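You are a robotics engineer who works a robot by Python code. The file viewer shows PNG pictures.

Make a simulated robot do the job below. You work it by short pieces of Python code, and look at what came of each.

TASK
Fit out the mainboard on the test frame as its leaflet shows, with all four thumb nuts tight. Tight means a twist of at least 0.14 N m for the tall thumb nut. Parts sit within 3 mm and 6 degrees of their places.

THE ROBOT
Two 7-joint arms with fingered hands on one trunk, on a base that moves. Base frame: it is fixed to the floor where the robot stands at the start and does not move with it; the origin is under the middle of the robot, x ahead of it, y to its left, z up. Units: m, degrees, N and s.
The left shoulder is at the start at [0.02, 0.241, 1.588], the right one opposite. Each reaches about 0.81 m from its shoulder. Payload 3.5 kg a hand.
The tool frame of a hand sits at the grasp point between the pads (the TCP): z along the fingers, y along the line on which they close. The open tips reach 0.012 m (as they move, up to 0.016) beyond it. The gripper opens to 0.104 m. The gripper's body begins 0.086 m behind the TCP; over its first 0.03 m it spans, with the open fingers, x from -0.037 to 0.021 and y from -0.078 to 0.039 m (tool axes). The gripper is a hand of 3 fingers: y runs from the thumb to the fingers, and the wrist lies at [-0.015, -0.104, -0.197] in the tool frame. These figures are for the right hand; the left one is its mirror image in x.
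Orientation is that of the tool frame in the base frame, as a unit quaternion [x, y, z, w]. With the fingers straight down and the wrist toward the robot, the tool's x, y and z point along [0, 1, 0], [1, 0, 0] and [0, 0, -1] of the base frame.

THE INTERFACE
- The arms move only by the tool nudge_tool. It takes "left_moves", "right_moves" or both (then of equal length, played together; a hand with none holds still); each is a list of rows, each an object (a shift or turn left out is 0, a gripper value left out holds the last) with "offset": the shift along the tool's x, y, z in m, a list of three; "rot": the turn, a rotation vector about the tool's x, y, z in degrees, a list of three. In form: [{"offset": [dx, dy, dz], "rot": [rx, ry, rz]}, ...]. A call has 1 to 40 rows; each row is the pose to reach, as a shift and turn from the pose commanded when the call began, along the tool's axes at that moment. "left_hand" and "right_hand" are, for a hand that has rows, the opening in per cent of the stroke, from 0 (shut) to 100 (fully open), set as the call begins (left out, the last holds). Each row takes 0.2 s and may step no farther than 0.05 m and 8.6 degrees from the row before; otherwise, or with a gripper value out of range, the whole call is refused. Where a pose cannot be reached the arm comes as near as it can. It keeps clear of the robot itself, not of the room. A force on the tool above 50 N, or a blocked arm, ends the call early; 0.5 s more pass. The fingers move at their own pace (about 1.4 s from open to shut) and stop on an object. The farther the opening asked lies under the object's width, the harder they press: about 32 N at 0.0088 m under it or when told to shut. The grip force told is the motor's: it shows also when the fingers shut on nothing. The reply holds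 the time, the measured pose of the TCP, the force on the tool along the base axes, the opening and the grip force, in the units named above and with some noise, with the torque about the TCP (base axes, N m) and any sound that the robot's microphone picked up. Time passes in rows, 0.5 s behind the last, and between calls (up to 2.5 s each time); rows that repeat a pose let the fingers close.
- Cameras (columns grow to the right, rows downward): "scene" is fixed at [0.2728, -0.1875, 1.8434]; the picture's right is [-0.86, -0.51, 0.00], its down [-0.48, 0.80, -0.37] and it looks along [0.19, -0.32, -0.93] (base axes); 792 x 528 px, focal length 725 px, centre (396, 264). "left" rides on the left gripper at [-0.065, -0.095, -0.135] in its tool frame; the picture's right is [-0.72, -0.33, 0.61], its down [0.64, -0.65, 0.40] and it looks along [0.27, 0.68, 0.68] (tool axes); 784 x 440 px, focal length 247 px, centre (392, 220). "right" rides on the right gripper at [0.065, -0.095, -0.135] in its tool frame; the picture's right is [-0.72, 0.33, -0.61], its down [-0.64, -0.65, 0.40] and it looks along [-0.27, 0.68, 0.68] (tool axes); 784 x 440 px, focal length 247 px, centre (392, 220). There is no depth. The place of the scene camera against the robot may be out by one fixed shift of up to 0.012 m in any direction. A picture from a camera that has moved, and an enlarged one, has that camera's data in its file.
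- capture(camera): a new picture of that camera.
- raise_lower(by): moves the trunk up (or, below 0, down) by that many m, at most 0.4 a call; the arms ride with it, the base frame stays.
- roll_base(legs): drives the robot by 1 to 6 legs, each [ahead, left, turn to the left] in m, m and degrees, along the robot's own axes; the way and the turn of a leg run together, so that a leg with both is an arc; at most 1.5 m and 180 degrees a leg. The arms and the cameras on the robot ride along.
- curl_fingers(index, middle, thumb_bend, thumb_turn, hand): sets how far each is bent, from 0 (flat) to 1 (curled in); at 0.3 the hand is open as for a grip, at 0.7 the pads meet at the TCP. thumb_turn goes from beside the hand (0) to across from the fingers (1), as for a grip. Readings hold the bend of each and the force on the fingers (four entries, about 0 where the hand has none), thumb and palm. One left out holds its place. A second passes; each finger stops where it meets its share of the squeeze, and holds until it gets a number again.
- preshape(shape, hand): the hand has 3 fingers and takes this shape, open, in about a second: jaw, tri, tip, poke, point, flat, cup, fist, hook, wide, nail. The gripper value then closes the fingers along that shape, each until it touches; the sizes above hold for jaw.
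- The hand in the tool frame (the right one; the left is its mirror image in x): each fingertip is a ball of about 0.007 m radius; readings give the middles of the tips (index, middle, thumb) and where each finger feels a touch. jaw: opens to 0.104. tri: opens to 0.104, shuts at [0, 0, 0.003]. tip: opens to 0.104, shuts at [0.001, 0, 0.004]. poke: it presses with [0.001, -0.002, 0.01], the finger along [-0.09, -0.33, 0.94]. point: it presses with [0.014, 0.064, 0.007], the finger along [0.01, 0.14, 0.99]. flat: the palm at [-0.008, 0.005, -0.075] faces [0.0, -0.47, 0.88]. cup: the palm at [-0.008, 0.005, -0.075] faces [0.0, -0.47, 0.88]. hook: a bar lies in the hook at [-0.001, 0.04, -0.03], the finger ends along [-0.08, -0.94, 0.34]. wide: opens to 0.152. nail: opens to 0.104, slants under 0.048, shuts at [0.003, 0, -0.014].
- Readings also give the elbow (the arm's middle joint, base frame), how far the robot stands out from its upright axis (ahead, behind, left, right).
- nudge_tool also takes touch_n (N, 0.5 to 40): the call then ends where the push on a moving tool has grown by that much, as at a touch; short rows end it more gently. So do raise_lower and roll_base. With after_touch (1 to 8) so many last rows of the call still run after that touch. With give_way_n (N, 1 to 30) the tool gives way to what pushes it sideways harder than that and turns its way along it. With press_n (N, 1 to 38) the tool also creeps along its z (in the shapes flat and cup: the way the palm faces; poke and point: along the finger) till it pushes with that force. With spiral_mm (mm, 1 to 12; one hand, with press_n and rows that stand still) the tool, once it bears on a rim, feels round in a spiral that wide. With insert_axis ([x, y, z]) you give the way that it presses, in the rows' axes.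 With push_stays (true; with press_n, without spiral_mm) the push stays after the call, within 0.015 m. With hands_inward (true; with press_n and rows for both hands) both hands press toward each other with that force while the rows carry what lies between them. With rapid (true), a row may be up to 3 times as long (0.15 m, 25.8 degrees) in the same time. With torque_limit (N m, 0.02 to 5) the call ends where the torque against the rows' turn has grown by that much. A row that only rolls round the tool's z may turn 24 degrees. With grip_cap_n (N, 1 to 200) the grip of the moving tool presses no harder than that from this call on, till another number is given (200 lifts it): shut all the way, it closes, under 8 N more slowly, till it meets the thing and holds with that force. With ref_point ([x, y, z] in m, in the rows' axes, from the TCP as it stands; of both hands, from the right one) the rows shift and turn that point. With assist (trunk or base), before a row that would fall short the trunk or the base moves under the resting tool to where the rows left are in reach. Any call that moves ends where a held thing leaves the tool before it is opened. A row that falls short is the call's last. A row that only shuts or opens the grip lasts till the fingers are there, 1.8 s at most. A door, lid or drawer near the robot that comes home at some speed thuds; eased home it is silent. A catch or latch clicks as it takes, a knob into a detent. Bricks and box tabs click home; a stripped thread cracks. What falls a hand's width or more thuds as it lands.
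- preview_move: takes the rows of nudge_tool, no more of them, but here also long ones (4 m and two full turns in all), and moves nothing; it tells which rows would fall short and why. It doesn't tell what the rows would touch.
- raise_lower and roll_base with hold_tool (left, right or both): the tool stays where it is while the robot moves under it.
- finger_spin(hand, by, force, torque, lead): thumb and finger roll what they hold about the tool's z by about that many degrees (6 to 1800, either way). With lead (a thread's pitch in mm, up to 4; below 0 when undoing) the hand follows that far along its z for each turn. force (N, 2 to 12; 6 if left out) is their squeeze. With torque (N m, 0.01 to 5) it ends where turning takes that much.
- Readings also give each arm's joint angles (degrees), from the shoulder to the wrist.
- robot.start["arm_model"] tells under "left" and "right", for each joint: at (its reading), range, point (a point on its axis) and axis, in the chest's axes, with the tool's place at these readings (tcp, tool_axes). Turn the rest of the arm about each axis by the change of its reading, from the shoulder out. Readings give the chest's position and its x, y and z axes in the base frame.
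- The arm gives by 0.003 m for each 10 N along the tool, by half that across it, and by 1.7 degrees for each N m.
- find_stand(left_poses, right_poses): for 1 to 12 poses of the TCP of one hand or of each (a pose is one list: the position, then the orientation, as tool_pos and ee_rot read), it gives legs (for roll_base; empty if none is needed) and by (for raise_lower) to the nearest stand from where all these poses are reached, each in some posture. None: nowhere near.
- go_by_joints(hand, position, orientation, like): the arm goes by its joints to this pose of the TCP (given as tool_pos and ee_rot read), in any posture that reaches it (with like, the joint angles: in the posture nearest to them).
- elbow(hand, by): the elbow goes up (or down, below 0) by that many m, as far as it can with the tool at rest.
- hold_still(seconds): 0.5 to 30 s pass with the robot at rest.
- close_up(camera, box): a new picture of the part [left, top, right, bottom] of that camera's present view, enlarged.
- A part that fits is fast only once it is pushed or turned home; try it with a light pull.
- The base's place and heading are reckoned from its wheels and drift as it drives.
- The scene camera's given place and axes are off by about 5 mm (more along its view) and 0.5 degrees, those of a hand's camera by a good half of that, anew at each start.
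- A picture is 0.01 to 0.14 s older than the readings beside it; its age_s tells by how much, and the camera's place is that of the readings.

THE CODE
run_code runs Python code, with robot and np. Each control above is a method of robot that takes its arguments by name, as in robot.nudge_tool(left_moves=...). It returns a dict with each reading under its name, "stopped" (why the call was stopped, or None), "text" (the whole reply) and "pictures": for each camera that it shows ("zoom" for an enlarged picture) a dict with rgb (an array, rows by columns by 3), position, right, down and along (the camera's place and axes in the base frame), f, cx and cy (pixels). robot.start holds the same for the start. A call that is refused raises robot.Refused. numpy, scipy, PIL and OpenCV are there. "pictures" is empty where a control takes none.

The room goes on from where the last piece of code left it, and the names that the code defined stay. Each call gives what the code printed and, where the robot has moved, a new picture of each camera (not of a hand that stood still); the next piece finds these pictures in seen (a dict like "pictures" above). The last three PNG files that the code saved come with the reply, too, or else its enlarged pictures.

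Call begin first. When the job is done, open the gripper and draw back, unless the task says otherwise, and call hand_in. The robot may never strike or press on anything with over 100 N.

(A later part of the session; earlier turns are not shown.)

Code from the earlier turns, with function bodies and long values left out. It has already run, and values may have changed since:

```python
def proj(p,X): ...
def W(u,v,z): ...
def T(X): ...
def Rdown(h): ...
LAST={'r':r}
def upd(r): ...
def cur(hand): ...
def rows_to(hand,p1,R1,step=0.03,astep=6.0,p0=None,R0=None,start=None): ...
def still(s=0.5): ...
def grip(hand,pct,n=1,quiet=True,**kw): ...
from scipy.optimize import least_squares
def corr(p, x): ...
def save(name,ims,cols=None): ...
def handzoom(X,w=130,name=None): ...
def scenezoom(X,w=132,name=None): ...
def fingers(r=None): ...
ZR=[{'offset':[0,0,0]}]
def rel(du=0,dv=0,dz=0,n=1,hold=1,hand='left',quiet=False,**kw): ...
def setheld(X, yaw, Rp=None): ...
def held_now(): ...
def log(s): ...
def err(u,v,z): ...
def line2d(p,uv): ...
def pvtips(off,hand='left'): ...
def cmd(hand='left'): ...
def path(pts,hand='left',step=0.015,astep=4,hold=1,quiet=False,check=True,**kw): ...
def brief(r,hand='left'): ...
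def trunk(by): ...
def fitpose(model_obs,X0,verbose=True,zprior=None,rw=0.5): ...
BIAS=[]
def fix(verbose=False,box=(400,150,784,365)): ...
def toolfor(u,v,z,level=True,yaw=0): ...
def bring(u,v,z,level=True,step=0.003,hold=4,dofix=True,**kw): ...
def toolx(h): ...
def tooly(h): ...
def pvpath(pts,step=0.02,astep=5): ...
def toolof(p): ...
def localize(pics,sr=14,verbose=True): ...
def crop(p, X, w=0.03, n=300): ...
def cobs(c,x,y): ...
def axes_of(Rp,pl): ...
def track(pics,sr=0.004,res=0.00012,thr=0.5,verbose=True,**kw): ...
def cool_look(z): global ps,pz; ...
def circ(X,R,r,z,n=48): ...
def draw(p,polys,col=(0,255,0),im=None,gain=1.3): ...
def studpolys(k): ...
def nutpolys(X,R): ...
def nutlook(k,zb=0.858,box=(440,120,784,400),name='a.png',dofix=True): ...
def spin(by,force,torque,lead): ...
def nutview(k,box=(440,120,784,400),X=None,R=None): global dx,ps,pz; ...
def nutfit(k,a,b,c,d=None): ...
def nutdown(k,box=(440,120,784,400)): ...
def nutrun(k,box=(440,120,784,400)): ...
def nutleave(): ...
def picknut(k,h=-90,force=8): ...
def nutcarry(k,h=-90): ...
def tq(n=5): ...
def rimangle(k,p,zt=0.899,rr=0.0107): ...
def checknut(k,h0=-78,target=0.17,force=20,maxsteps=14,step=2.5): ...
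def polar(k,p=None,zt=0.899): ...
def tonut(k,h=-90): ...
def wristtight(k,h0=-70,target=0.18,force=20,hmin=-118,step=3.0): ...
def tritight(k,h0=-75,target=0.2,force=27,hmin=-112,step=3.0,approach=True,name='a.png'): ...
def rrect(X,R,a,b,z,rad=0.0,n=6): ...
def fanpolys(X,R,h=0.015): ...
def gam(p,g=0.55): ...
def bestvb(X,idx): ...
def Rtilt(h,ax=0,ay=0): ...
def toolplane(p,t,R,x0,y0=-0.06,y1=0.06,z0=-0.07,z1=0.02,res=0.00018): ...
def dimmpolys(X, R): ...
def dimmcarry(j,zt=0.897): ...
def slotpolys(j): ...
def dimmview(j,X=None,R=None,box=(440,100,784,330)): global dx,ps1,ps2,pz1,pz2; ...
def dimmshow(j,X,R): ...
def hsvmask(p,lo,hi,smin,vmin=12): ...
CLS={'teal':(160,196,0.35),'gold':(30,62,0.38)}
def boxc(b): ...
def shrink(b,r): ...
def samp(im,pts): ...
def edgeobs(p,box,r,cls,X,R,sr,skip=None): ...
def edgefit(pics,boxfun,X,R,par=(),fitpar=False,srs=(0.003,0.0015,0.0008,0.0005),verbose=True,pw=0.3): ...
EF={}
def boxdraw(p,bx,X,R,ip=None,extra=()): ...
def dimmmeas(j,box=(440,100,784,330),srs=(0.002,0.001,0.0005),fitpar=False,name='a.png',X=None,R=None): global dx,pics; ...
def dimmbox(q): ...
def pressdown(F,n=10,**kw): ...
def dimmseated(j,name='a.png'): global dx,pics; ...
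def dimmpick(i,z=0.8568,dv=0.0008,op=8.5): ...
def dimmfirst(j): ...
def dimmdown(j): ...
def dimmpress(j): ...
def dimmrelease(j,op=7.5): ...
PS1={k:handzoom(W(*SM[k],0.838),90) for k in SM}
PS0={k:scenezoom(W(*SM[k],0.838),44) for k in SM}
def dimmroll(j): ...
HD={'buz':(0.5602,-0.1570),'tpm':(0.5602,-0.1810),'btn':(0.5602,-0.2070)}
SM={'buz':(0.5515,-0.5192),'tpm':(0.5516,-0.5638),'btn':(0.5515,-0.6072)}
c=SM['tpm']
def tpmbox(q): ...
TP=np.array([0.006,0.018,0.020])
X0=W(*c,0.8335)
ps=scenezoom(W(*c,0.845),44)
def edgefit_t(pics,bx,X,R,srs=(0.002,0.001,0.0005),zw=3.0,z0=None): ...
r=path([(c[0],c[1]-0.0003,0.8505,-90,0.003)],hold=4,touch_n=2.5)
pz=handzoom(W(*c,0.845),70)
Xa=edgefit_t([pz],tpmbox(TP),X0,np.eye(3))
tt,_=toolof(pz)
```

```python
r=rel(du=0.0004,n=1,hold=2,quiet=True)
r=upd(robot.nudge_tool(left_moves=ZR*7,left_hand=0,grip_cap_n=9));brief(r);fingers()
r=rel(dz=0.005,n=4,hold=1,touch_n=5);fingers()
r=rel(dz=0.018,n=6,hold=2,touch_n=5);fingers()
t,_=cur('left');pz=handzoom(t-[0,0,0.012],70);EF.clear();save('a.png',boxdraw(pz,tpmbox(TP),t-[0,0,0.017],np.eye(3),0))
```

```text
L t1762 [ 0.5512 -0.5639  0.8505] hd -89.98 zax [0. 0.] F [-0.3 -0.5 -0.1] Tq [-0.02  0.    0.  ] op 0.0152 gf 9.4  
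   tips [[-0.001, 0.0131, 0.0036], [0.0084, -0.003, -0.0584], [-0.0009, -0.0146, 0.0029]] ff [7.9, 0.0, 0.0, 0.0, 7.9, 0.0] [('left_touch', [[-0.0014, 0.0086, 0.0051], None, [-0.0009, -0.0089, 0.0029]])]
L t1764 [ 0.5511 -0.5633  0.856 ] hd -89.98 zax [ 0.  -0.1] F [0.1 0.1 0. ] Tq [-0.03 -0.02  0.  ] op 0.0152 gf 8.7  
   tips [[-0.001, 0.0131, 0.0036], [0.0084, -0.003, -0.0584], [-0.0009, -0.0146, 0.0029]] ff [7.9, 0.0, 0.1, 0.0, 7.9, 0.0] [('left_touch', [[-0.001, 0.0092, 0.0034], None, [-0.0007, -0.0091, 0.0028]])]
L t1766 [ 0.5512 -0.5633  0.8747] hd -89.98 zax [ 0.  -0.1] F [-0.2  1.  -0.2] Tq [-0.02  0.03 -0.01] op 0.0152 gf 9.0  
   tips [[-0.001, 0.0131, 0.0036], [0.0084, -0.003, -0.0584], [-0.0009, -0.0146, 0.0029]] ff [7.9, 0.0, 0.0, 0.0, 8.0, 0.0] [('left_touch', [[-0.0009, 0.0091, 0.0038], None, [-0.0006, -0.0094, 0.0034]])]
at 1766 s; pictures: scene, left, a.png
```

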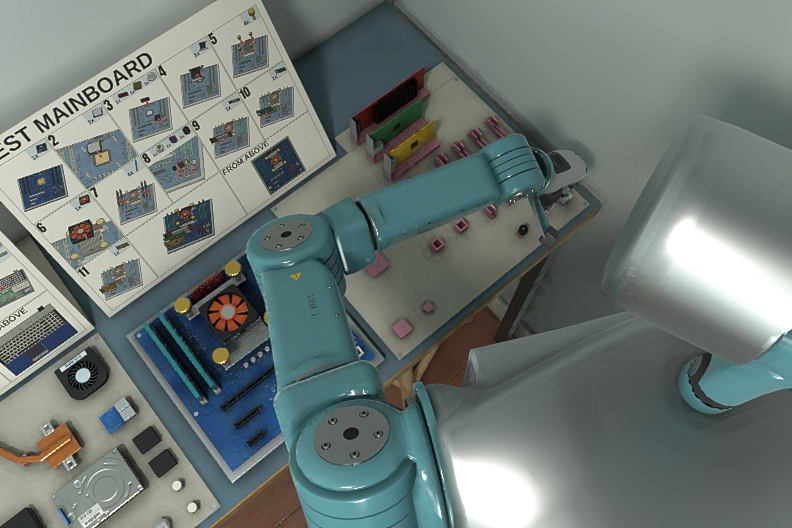

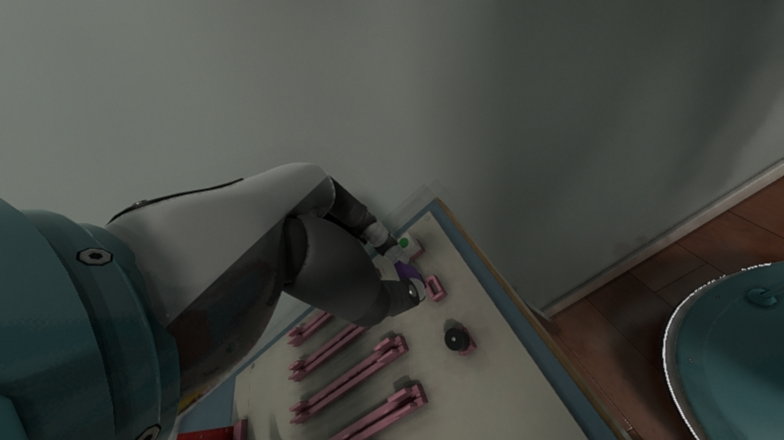

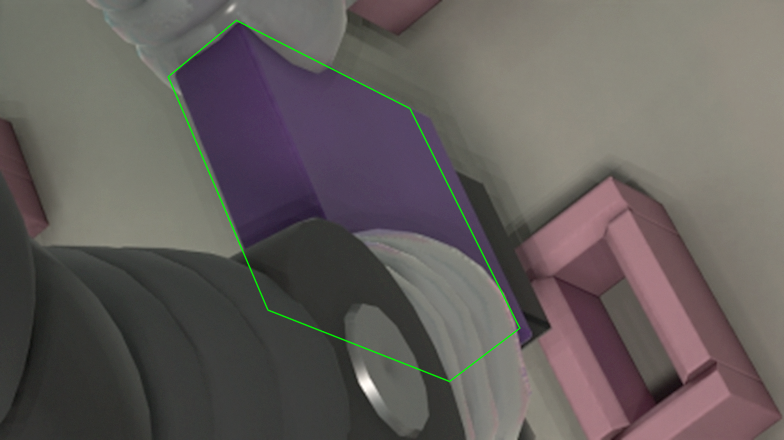

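```python
h_=HD['tpm']
r=path([(0.553,-0.55,0.91,-90,0.01),(h_[0],h_[1],0.91,-90,0.018),(h_[0],h_[1],0.884,-90,0.006)],hold=4);fingers()
BIAS.clear()
FB=(200,230,620,440)
dx=fix(True,(330,200,640,440))
t,Rt=LAST['true'];print(T(t))
def hdrpolys(k):
    a,b={'buz':(0.0046,0.0086),'tpm':(0.0046,0.0126),'btn':(0.0086,0.0086)}[k];X=W(*HD[k],0.853)
    return [rrect(X,np.eye(3),a+0.0042,b+0.0042,0),rrect(X,np.eye(3),a,b,-0.001)]
pz=corr(handzoom(t-[0,0,0.016],75),dx);ps=scenezoom(t-[0,0,0.015],44)
X,R,TP2=edgefit([pz,ps],tpmbox,t-[0,0,0.019],np.eye(3),(0.006,0.018,0.022),True,srs=(0.002,0.0015,0.0008,0.0005))
save('a.png',[boxdraw(p,tpmbox(TP2),X,R,i,hdrpolys('tpm')) for i,p in enumerate((pz,ps))],2)
```

```text
L t1772 [ 0.5583 -0.1819  0.885 ] hd -90.09 zax [0. 0.] F [-0.4 -0.   0.4] Tq [-0.02  0.02 -0.02] op 0.0146 gf 8.9  
   tips [[-0.001, 0.0131, 0.0036], [0.008, -0.0023, -0.0594], [0.0006, -0.0158, 0.003]] ff [8.4, 0.0, 0.1, 0.0, 8.4, 0.0] [('left_touch', [[0.0001, 0.0084, 0.0039], None, [-0.0007, -0.0086, 0.0027]])]
localize n 131 res 0.022 mm true-read TCP mm [ 0.02  0.1  -0.62] rot [-0.12 -0.03  0.01]
[ 0.5595 -0.1803  0.8854]
fit [ 0.5603 -0.1805  0.8667] rot [-0.12 -0.18 -2.87] n [91, 55] med res 0.023 [ 6.04 18.05 22.07]
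at 1772 s; pictures: scene, left, a.png
```

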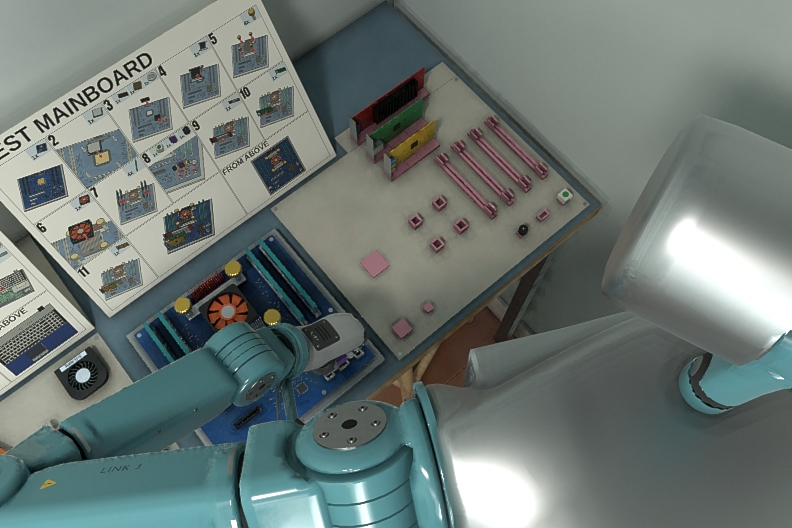

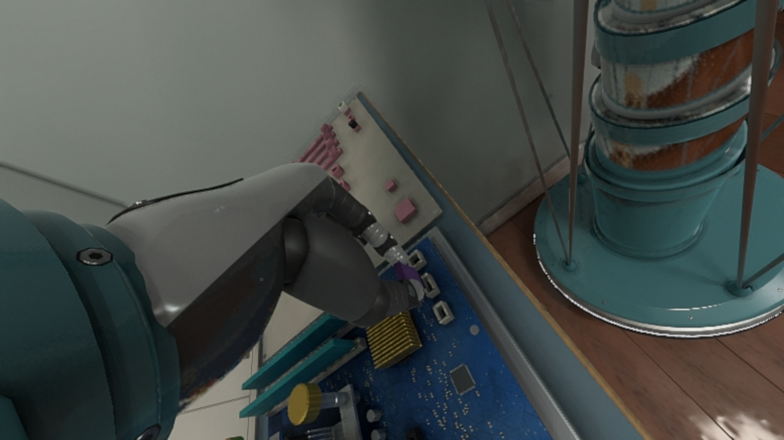

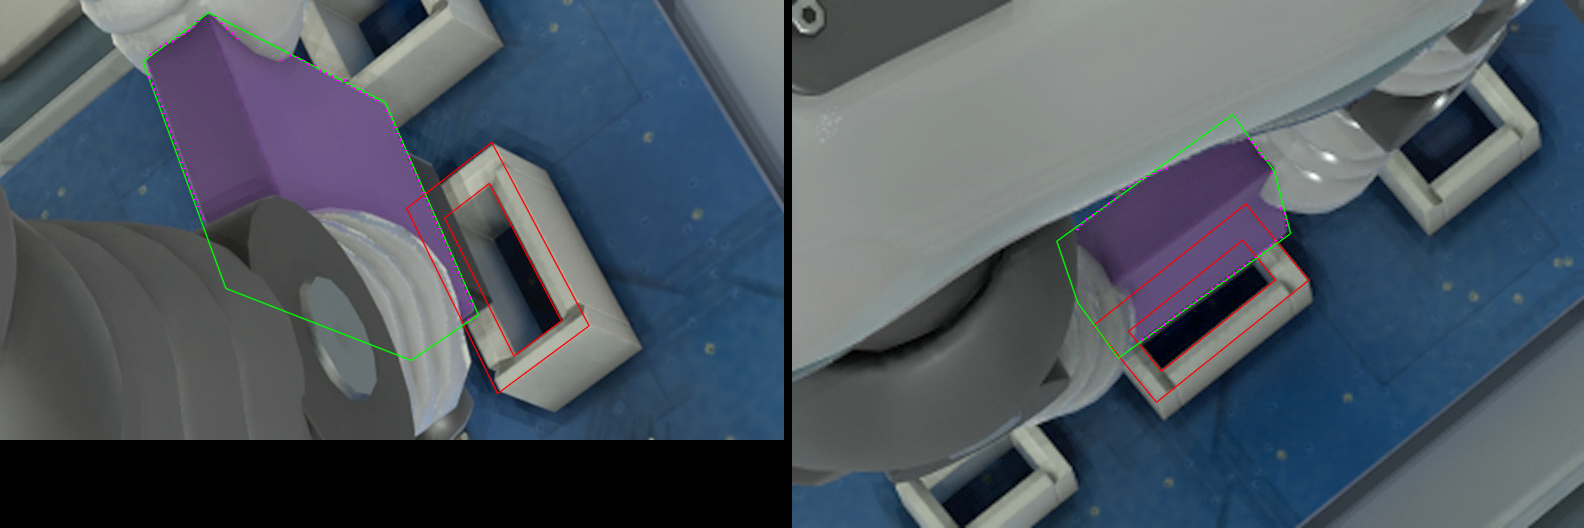

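```python
TP=np.array([0.006,0.018,0.022]);setheld(X,0,R);FB=(330,200,640,440)
def partmeas(k,boxfun,par,srs=(0.0015,0.0008,0.0005),scene=True):
    global dx,pz,ps
    dx=fix(False,FB);X,R=held_now()
    pz=corr(handzoom(X+[0,0,0.003],75),dx);ps=scenezoom(X+[0,0,0.004],44);pics=[pz,ps] if scene else [pz]
    X,R,_=edgefit(pics,boxfun,X,R,par,False,srs=srs);setheld(X,0,R)
    save('a.png',[boxdraw(p,boxfun(par),X,R,i,hdrpolys(k)) for i,p in enumerate((pz,ps))],2)
    return X,R
for it in range(3):
    r=bring(*h_,0.862,level=True,hold=4,dofix=False,touch_n=3,quiet=True)
    X,R=partmeas('tpm',tpmbox,TP);e,ea=err(*h_,0.862)
    if np.hypot(e[0],e[1])<0.0006 and abs(ea).max()<1.5: break
r=bring(*h_,0.853,level=False,step=0.001,hold=2,dofix=False,touch_n=2.5)
r=still(0.5);brief(r);fingers()
X,R=partmeas('tpm',tpmbox,TP);e,ea=err(*h_,0.853)
```

```text
fit [ 0.5602 -0.1817  0.8626] rot [-0.51  0.52  1.19] n [90, 56] med res 0.026 
  err mm [-0.04  0.74 -0.64] deg [ 0.51 -0.52 -1.19]
fit [ 0.5605 -0.1815  0.8617] rot [-0.11  0.13  0.23] n [89, 52] med res 0.023 
  err mm [-0.35  0.47  0.31] deg [ 0.11 -0.13 -0.23]
L t1777 [ 0.5603 -0.1815  0.875 ] hd -88.25 zax [0.3 0.3] F [ 0.1 -0.5  0.6] Tq [ 0.   -0.01  0.02] op 0.0148 gf 8.8 TOUCH stopped in row 8 ( 
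L t1778 [ 0.5603 -0.1816  0.875 ] hd -88.25 zax [0.3 0.3] F [ 0.  -0.4  1.2] Tq [-0.02 -0.03 -0.01] op 0.0148 gf 9.1  
   tips [[-0.0001, 0.0139, 0.0037], [0.008, -0.0023, -0.0594], [-0.0008, -0.0145, 0.0025]] ff [7.6, 0.1, 0.1, 0.0, 7.6, 0.1] [('left_touch', [[0.0001, 0.009, 0.0042], None, [-0.0012, -0.0093, 0.0034]])]
fit [ 0.5602 -0.1811  0.8579] rot [ 0.38 -1.07  3.11] n [77, 48] med res 0.024 
  err mm [-0.04  0.14 -4.93] deg [-0.38  1.07 -3.11]
at 1778 s; pictures: scene, left, a.png
```

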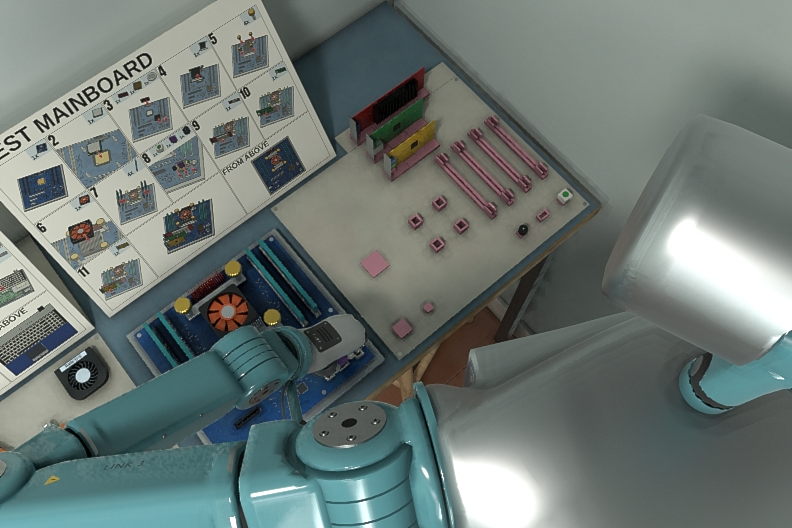

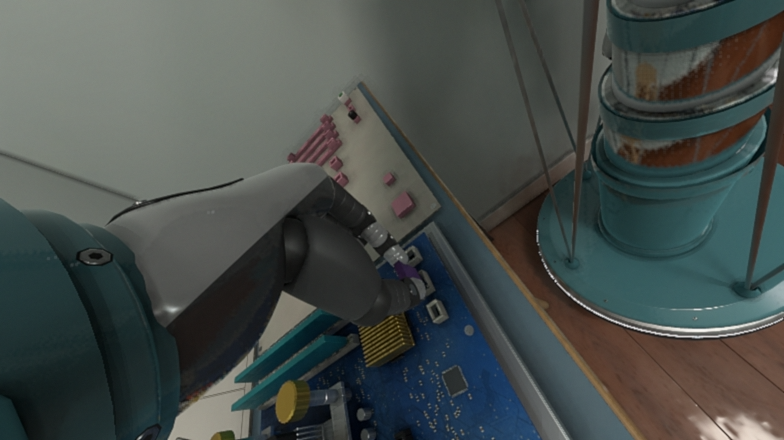

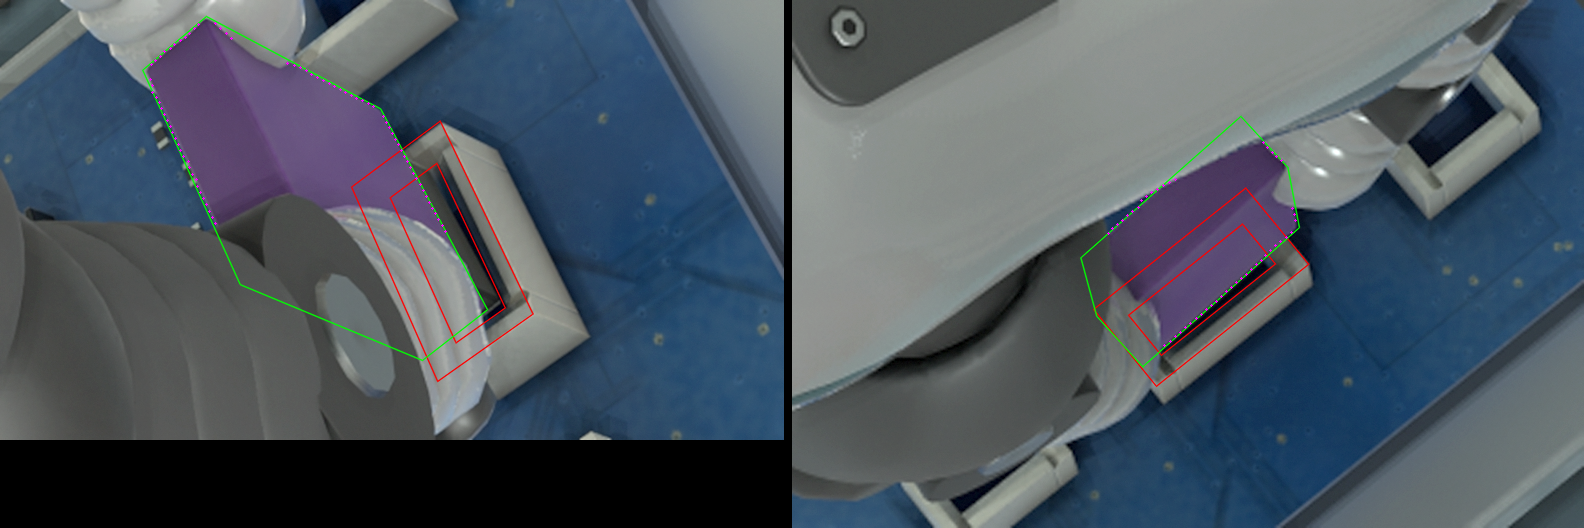

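```python
r=upd(robot.nudge_tool(left_moves=[{'rot':[0,0,1.2]},{'rot':[0,0,2.4]},{'rot':[0,0,2.4]}]));brief(r)
r=pressdown(6,n=8)
X,R=partmeas('tpm',tpmbox,TP,srs=(0.003,0.0015,0.0006));e,ea=err(*h_,0.853)
```

```text
L t1778 [ 0.5604 -0.1815  0.8754] hd -90.92 zax [0.5 0.3] F [-0.5  0.8  0.9] Tq [-0.03  0.01 -0.02] op 0.0144 gf 8.9  
L t1780 [ 0.561  -0.1834  0.874 ] hd -90.79 zax [0.5 0.3] F [-0.3  1.4  5.3] Tq [ 0.04 -0.03 -0.03] op 0.0144 gf 8.9  
   tips [[-0.0001, 0.0139, 0.0037], [0.008, -0.0023, -0.0594], [-0.0004, -0.0132, 0.0028]] ff [7.7, 0.0, 0.0, 0.0, 8.8, 0.0] [('left_touch', [[0.0001, 0.009, 0.0042], None, [-0.0003, -0.0095, 0.0029]])]
fit [ 0.5607 -0.1817  0.8562] rot [ 1.82  2.63 -0.91] n [90, 49] med res 0.039 
  err mm [-0.51  0.74 -3.23] deg [-1.82 -2.63  0.91]
at 1780 s; pictures: scene, a.png
```

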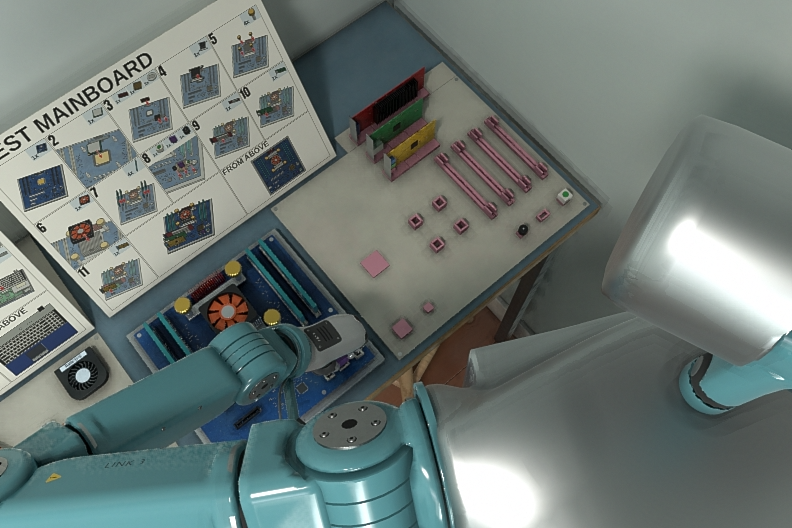

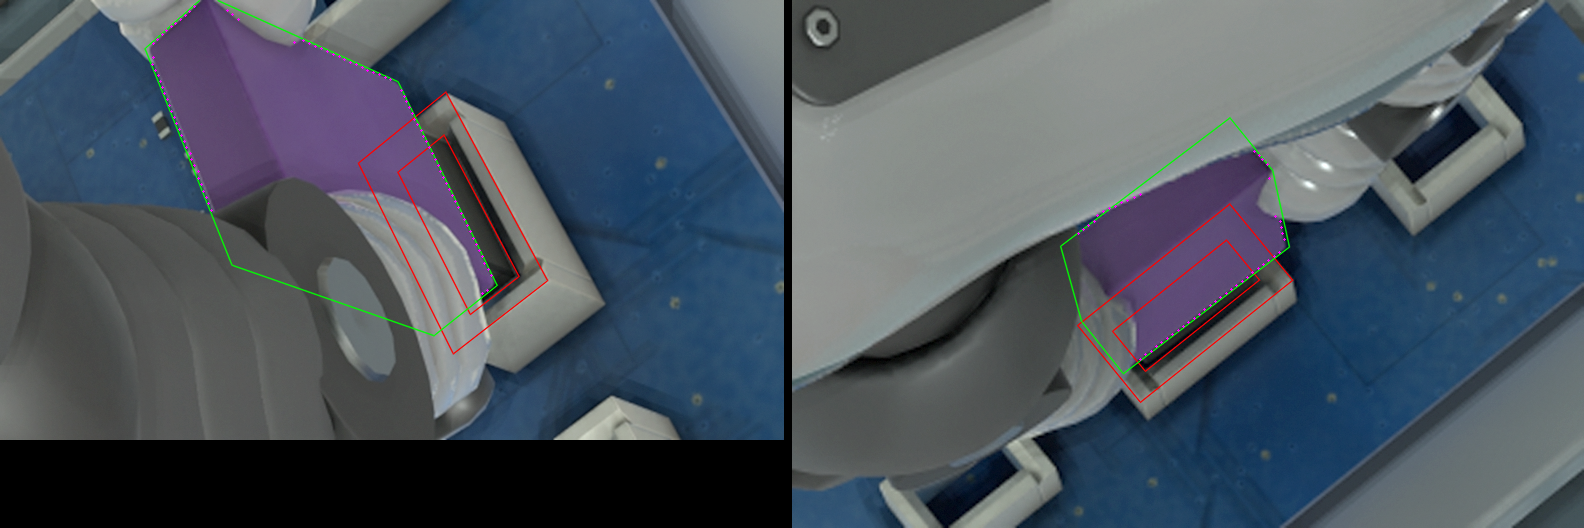

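```python
r=upd(robot.nudge_tool(left_moves=ZR*3,left_hand=0,grip_cap_n=13))
r=rel(du=-0.0008,dv=0.0014,n=1,hold=2)
r=pressdown(10,n=9)
X,R=partmeas('tpm',tpmbox,TP,srs=(0.003,0.0015,0.0006));e,ea=err(*h_,0.853)
```

```text
L t1781 [ 0.5606 -0.182   0.8739] hd -90.92 zax [0.3 0.1] F [ 0.1 -0.7  3.9] Tq [-0.05  0.02 -0.01] op 0.0134 gf 13.1  
L t1783 [ 0.559  -0.1817  0.8677] hd -90.92 zax [ 0.5 -0. ] F [0.8 0.1 8.6] Tq [0.   0.02 0.02] op 0.0135 gf 13.6  ['heard: snap']
   tips [[-0.0009, 0.0133, 0.0039], [0.008, -0.0023, -0.0594], [-0.0006, -0.0138, 0.0034]] ff [12.2, 0.0, 0.1, 0.0, 13.0, 0.0] [('left_touch', [[-0.0005, 0.0087, 0.0041], None, [-0.0006, -0.0091, 0.0028]])]
fit [ 0.5604 -0.1817  0.8521] rot [ 1.54 -2.4  -2.65] n [77, 45] med res 0.022 
  err mm [-0.2   0.7   0.92] deg [-1.54  2.4   2.65]
at 1783 s; pictures: scene, left, a.png
```

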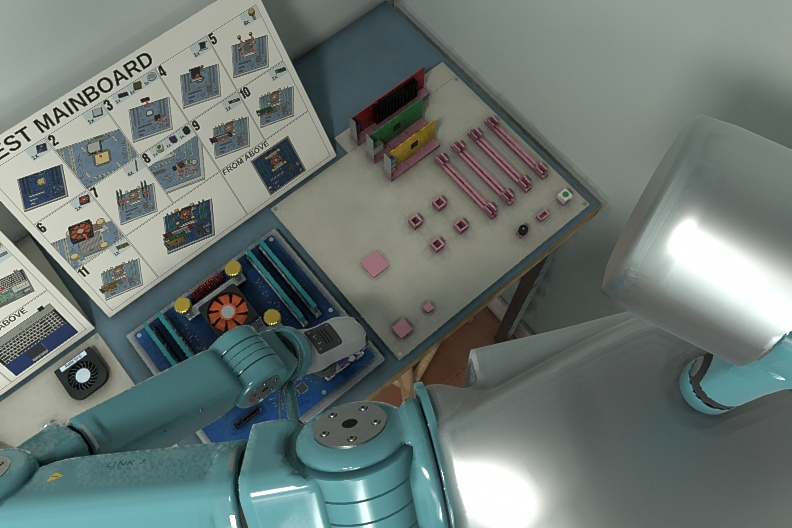

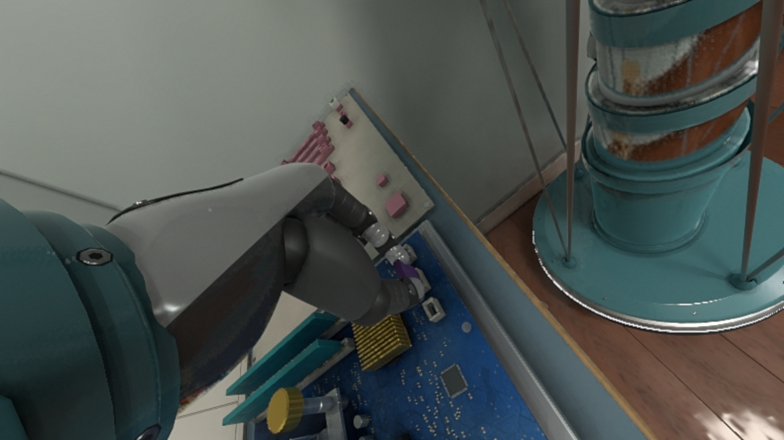

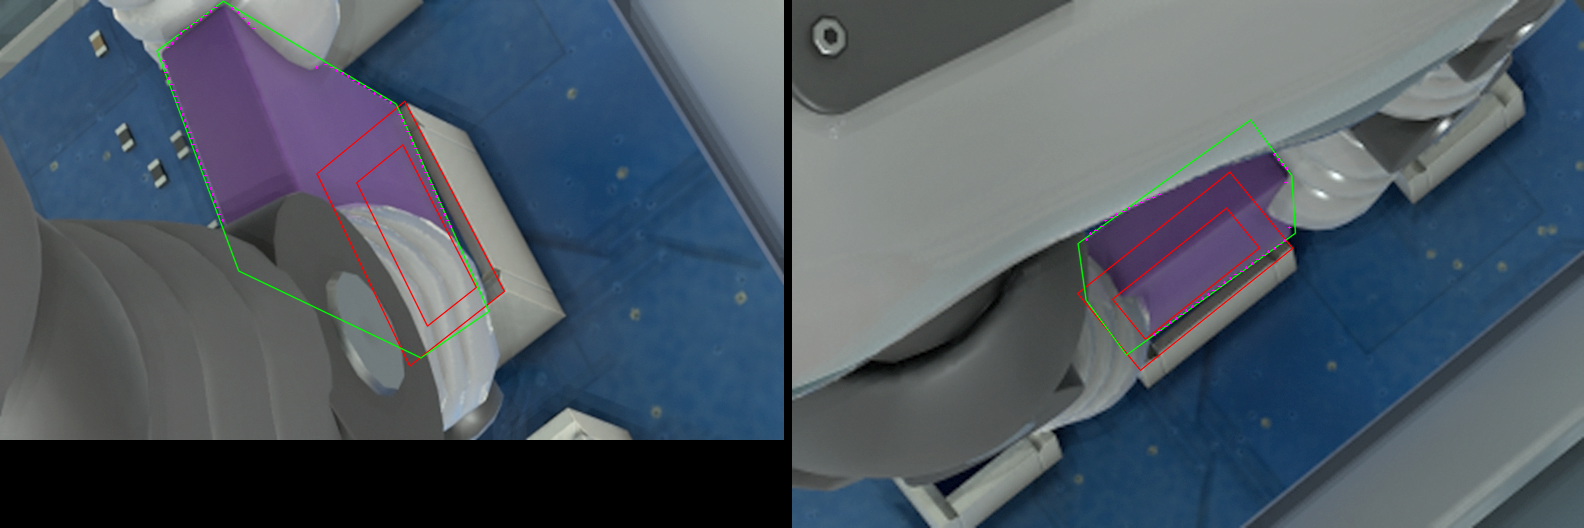

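```python
r=rel(dz=0.0015,du=0.0006,n=1,hold=1)
r=upd(robot.nudge_tool(left_moves=[{'rot':[0,0,-1.8]}]*3));brief(r)
r=grip('left',25,n=4,quiet=False);fingers()
r=rel(dz=0.02,n=5,hold=1,touch_n=3)
p=T(cmd()[0]);r=path([(p[0],p[1],0.90,-90,0.008),(0.60,-0.12,0.91,-90,0.012)],hold=3)
def seatedfit(k,boxfun,par,z,box=(330,130,700,440),name='a.png'):
    global dx,pz,ps
    dx=fix(False,box);X=W(*HD[k],z)
    pz=corr(handzoom(X+[0,0,0.006],75),dx);ps=scenezoom(X+[0,0,0.006],44)
    X,R,_=edgefit([pz,ps],boxfun,X,np.eye(3),par,False,srs=(0.002,0.001,0.0005))
    save(name,[boxdraw(p,boxfun(par),X,R,i,hdrpolys(k)) for i,p in enumerate((pz,ps))],2);return X,R
X,R=seatedfit('tpm',tpmbox,TP,0.853)
```

```text
L t1784 [ 0.5602 -0.1816  0.8687] hd -90.92 zax [ 0.4 -0.1] F [-0.1 -0.3  7.4] Tq [-0.01  0.03 -0.02] op 0.0135 gf 13.1  
L t1785 [ 0.5597 -0.1817  0.8689] hd -89.17 zax [0.3 0.2] F [ 0.6 -1.9  4.9] Tq [-0.01  0.03 -0.01] op 0.0138 gf 13.5  
L t1787 [ 0.5597 -0.1817  0.869 ] hd -89.17 zax [0.3 0.2] F [ 1.   0.4 -0.1] Tq [-0.02  0.03  0.02] op 0.0254 gf 0.0  
   tips [[-0.0014, 0.0195, 0.0042], [0.0079, -0.0044, -0.0476], [-0.0005, -0.0212, 0.0025]] ff [0.0, 0.0, 0.1, 0.0, 0.0, 0.0] []
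L t1789 [ 0.5606 -0.1802  0.886 ] hd -89.17 zax [0.3 0.3] F [-0.4  0.8  0.3] Tq [-0.02  0.03 -0.04] op 0.0254 gf 0.1  
L t1791 [ 0.5997 -0.1201  0.911 ] hd -89.87 zax [ 0.  -0.1] F [-0.6 -0.1 -0.8] Tq [-0.    0.01  0.02] op 0.0254 gf 0.1  
fit [ 0.5601 -0.181   0.8536] rot [ 0.04 -1.23  1.7 ] n [104, 95] med res 0.041
at 1791 s; pictures: scene, left, a.png
```

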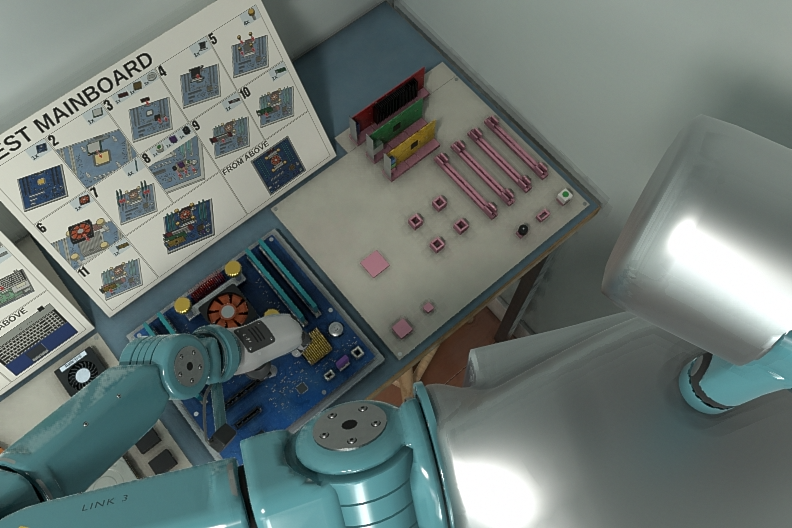

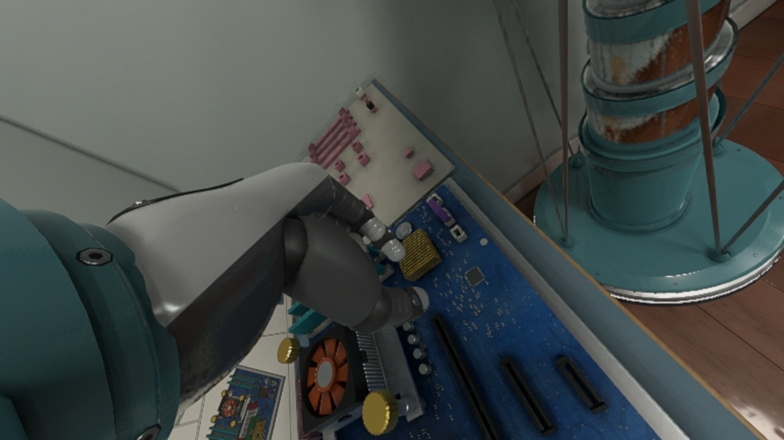

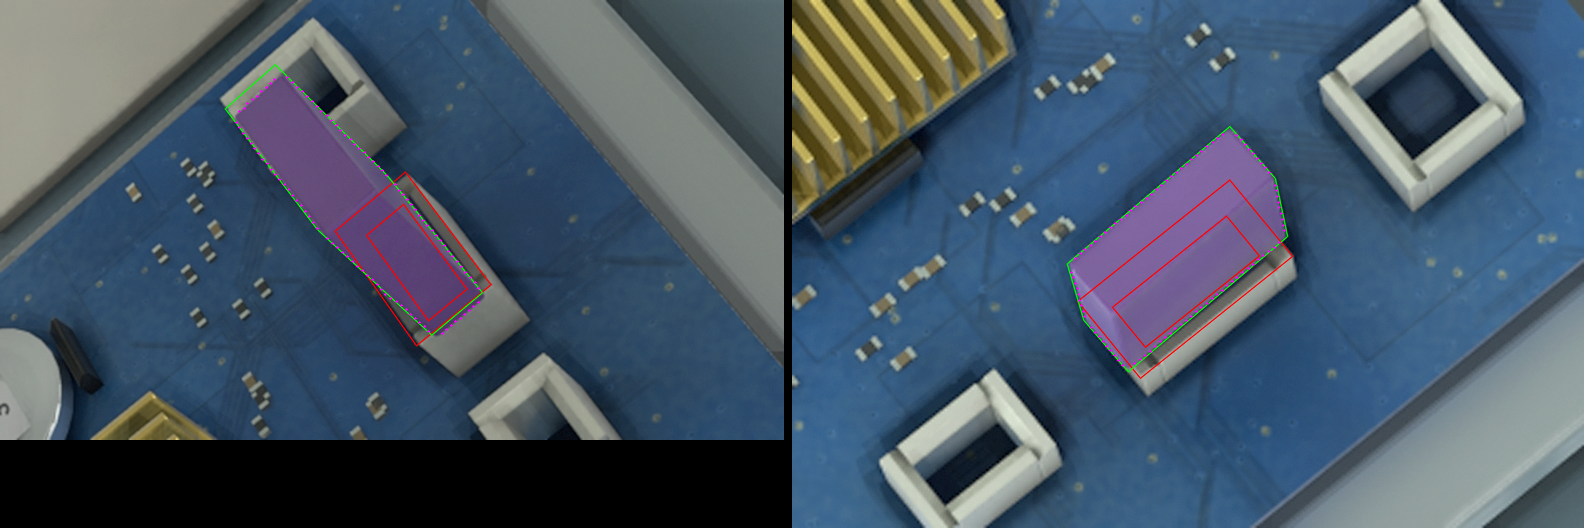

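```python
c=SM['buz']
pvpath([(0.60,-0.14,0.95,-90),(0.59,-0.36,0.95,-40),(*c,0.92,0),(*c,0.843,0)])
pvpath([(0.60,-0.14,0.95,-90),(0.59,-0.2,0.95,-10),(*HD['buz'],0.92,0),(*HD['buz'],0.862,0)])
r=path([(0.60,-0.14,0.95,-90,0.012)],hold=0,quiet=True)
upd(robot.preshape(shape='tri',hand='left'));grip('left',20,n=5)
r=path([(0.59,-0.36,0.95,-40,0.02),(*c,0.92,0,0.02),(*c,0.866,0,0.008)],hold=4,astep=5);fingers()
def buzpolys(X,R): return [circ(X,R,0.007,0.012),circ(X,R,0.007,0),circ(X,R,0.0011,0.012)]
pz=handzoom(W(*c,0.84),60)
save('a.png',[draw(gam(p,0.6),buzpolys(W(*c,0.8315),np.eye(3)),gain=1.1) for p in (pz,PS0['buz'])],2)
```

```text
28 left hand would fall short: row 8, 9, 10, 11, 12, 13 (row 8: joint 4 at its end (1 is at the shoulder); short by 0.015 m and 4.0 degrees; another posture of the arm reaches the last pose; with assist the robot looks for a place from which the rows are in reach)
26 left hand would fall short: row 8, 9, 10, 11, 12, 13, 14, 15, 16, 17, 18, 19, 20, 21, 22, 23, 24, 25, 26 (row 8: joint 4 at its end (1 is at the shoulder); short by 0.004 m and 5.0 degrees; the last pose is in reach with the trunk moved by 0.05 m; with assist the robot looks for a place from which the rows are in reach)
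Traceback (most recent call last):
  File "code204", line 6, in <module>
    r=path([(0.59,-0.36,0.95,-40,0.02),(*c,0.92,0,0.02),(*c,0.866,0,0.008)],hold=4,astep=5);fingers()
  File "code80", line 16, in path
    if 'fall short' in pv: raise RuntimeError(pv)
                           ^^^^^^^^^^^^^^^^^^^^^^
RuntimeError: left hand would fall short: row 5, 6, 7, 8, 9, 10 (row 5: joint 4 at its end (1 is at the shoulder); short by 0.016 m and 3.0 degrees; another posture of the arm reaches the last pose; with assist the robot looks for a place from which the rows are in reach)
left fingertips at the last pose, as now bent (base frame): [[0.369, -0.683, 0.862], [0.375, -0.666, 0.862], [0.339, -0.663, 0.863]]
at 1796 s; pictures: scene, left
```

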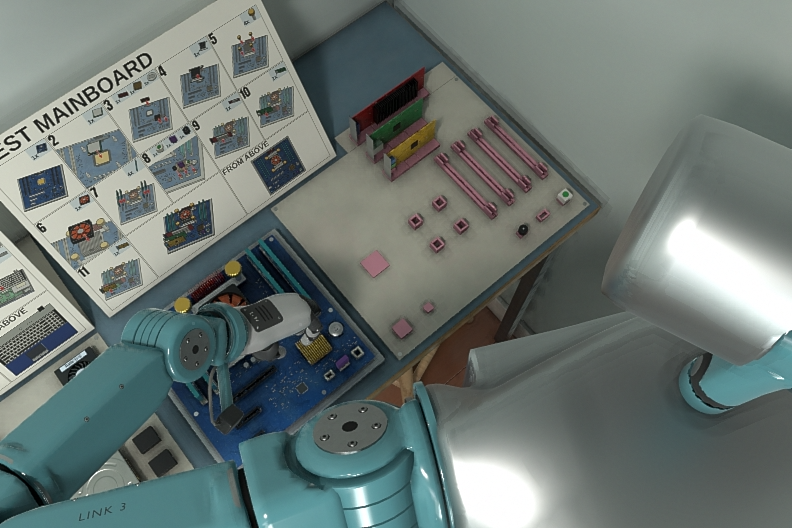

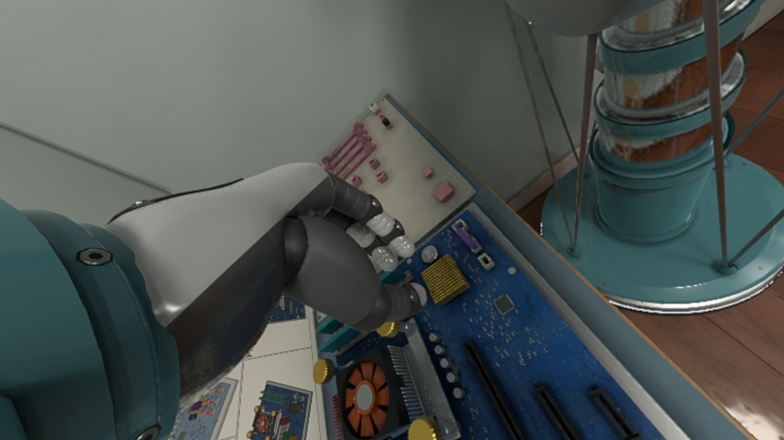

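```python
trunk(0.08)
pvpath([(0.59,-0.36,0.93,-50),(*c,0.90,0),(*c,0.843,0)])
pvpath([(0.59,-0.2,0.92,-10),(*HD['buz'],0.90,0),(*HD['buz'],0.862,0)])
pvpath([(0.59,-0.36,0.93,-50),(*SM['btn'],0.90,Rtilt(0,0,-15)),(*SM['btn'],0.843,Rtilt(0,0,-15))])
```

```text
L t1798 [ 0.5995 -0.1394  0.9482] hd -89.98 zax [ 0.  -0.1] F [ 0.3  0.5 -0.2] Tq [0.   0.02 0.03] op 0.0208 gf 0.1  
chest [0.1365, -0.3607, 1.353] Relbow [ 0.1291 -0.5312  1.0504] Lelbow [0.5294 0.1654 1.327 ] [46.9, 87.6, -91.5, 123.6, 88.2, -20.4, -42.1]
25 every row is in reach
21 every row is in reach
28 left hand would fall short: row 27, 28 (row 27: the arm would meet the robot's body; short by 0.017 m and 0.0 degrees; the last pose is in reach with the trunk moved by -0.05 m; with assist the robot looks for a place from which the rows are in reach)
at 1798 s; pictures: scene, right
```

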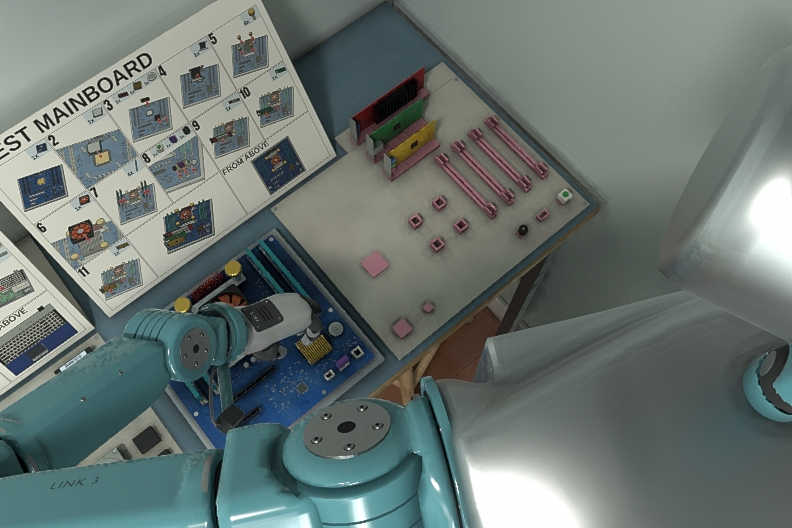

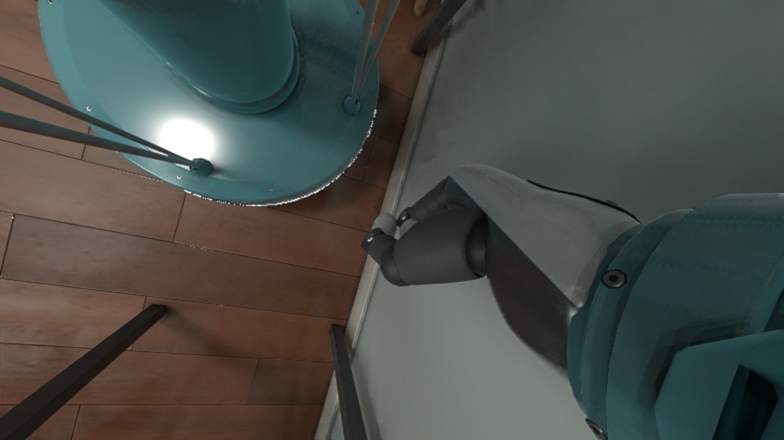

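```python
r=path([(0.59,-0.36,0.93,-50,0.02),(*c,0.90,0,0.02),(*c,0.866,0,0.008)],hold=4,astep=5);fingers()
def buzpolys(X,R): return [circ(X,R,0.007,0.012),circ(X,R,0.007,0),circ(X,R,0.0011,0.012)]
pz=handzoom(W(*c,0.84),60)
save('a.png',[draw(gam(p,0.6),buzpolys(W(*c,0.8315),np.eye(3)),gain=1.1) for p in (pz,PS0['buz'])],2)
```

```text
L t1804 [ 0.5523 -0.5194  0.8665] hd -0.30 zax [ 0.3 -0.2] F [ 0.1 -0.1 -0.5] Tq [ 0.03 -0.03  0.01] op 0.0208 gf 0.0  
   tips [[-0.0081, 0.0171, 0.0046], [0.0089, 0.0173, 0.0039], [-0.0003, -0.0174, 0.0029]] ff [0.0, 0.1, 0.0, 0.0, 0.0, 0.0] []
at 1805 s; pictures: scene, left, a.png
```

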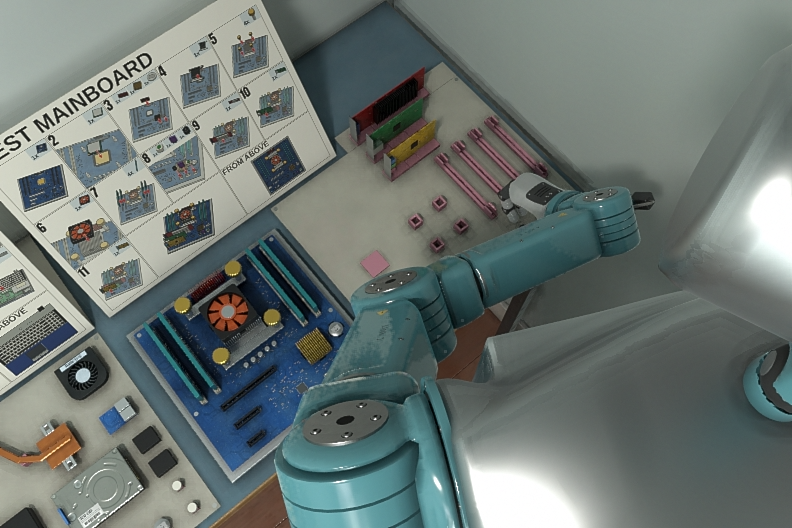

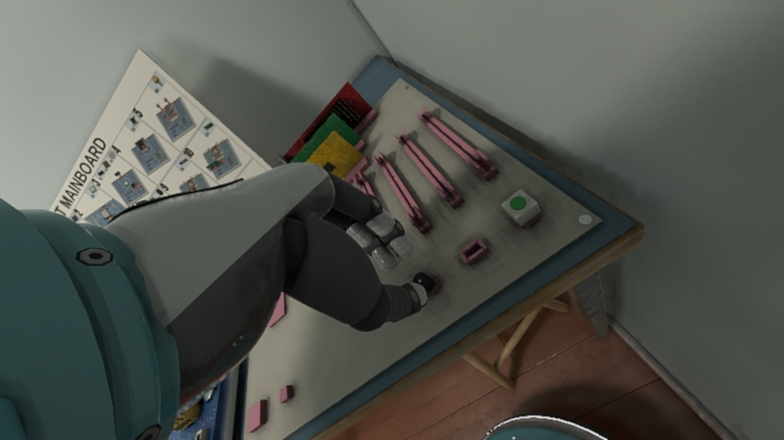

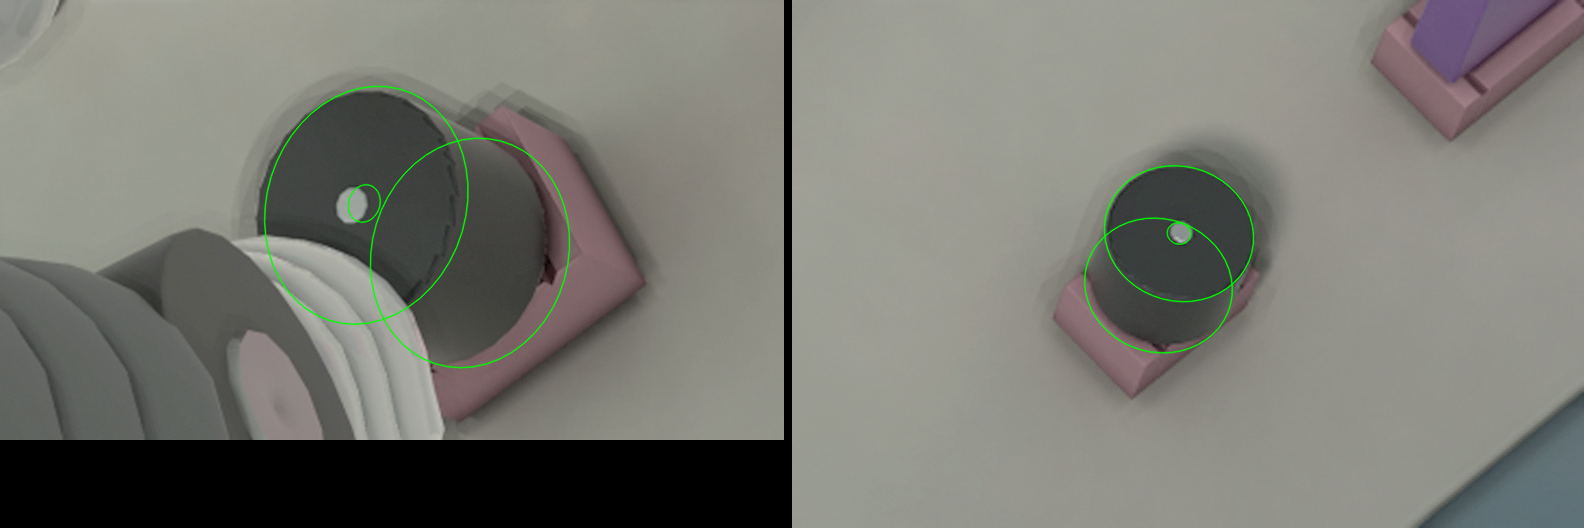

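```python
SM['buz']=(0.5517,-0.5198);SM['btn']=(0.5516,-0.6077);c=SM['buz']
def buzpolys(X,R): return [circ(X,R,0.007,0.010),circ(X,R,0.007,0),circ(X,R,0.0011,0.010)]
r=path([(c[0]-0.0015,c[1],0.8405,0,0.003)],hold=4,touch_n=2.5);fingers();assert not r['stopped']
pz0=handzoom(W(*c,0.838),60)
r=upd(robot.nudge_tool(left_moves=ZR*7,left_hand=0,grip_cap_n=8));brief(r);fingers()
pz1=handzoom(W(*c,0.838),60)
save('a.png',[draw(gam(p,0.6),buzpolys(W(*c,0.8316),np.eye(3)),gain=1.1) for p in (pz0,pz1)],2)
```

```text
L t1807 [ 0.5513 -0.5192  0.8401] hd -0.30 zax [ 0.3 -0.2] F [-0.3 -0.2  1. ] Tq [-0.01 -0.01  0.01] op 0.0208 gf 0.0  
   tips [[-0.0081, 0.0171, 0.0046], [0.0089, 0.0173, 0.0039], [-0.0003, -0.0174, 0.0029]] ff [0.0, 0.0, 0.1, 0.0, 0.0, 0.0] []
L t1809 [ 0.5515 -0.5192  0.8403] hd -0.30 zax [ 0.3 -0.2] F [0.  0.5 0.8] Tq [ 0.04 -0.04  0.  ] op 0.0078 gf 8.1  
   tips [[-0.0091, 0.0091, 0.0041], [0.0089, 0.0106, 0.0027], [-0.0001, -0.0104, 0.0022]] ff [3.2, 4.1, 0.1, 0.0, 6.1, 0.0] [('left_touch', [[-0.0056, 0.006, 0.0042], [0.0061, 0.0059, 0.0042], [-0.0001, -0.0061, 0.0033]])]
at 1809 s; pictures: scene, left, a.png
```

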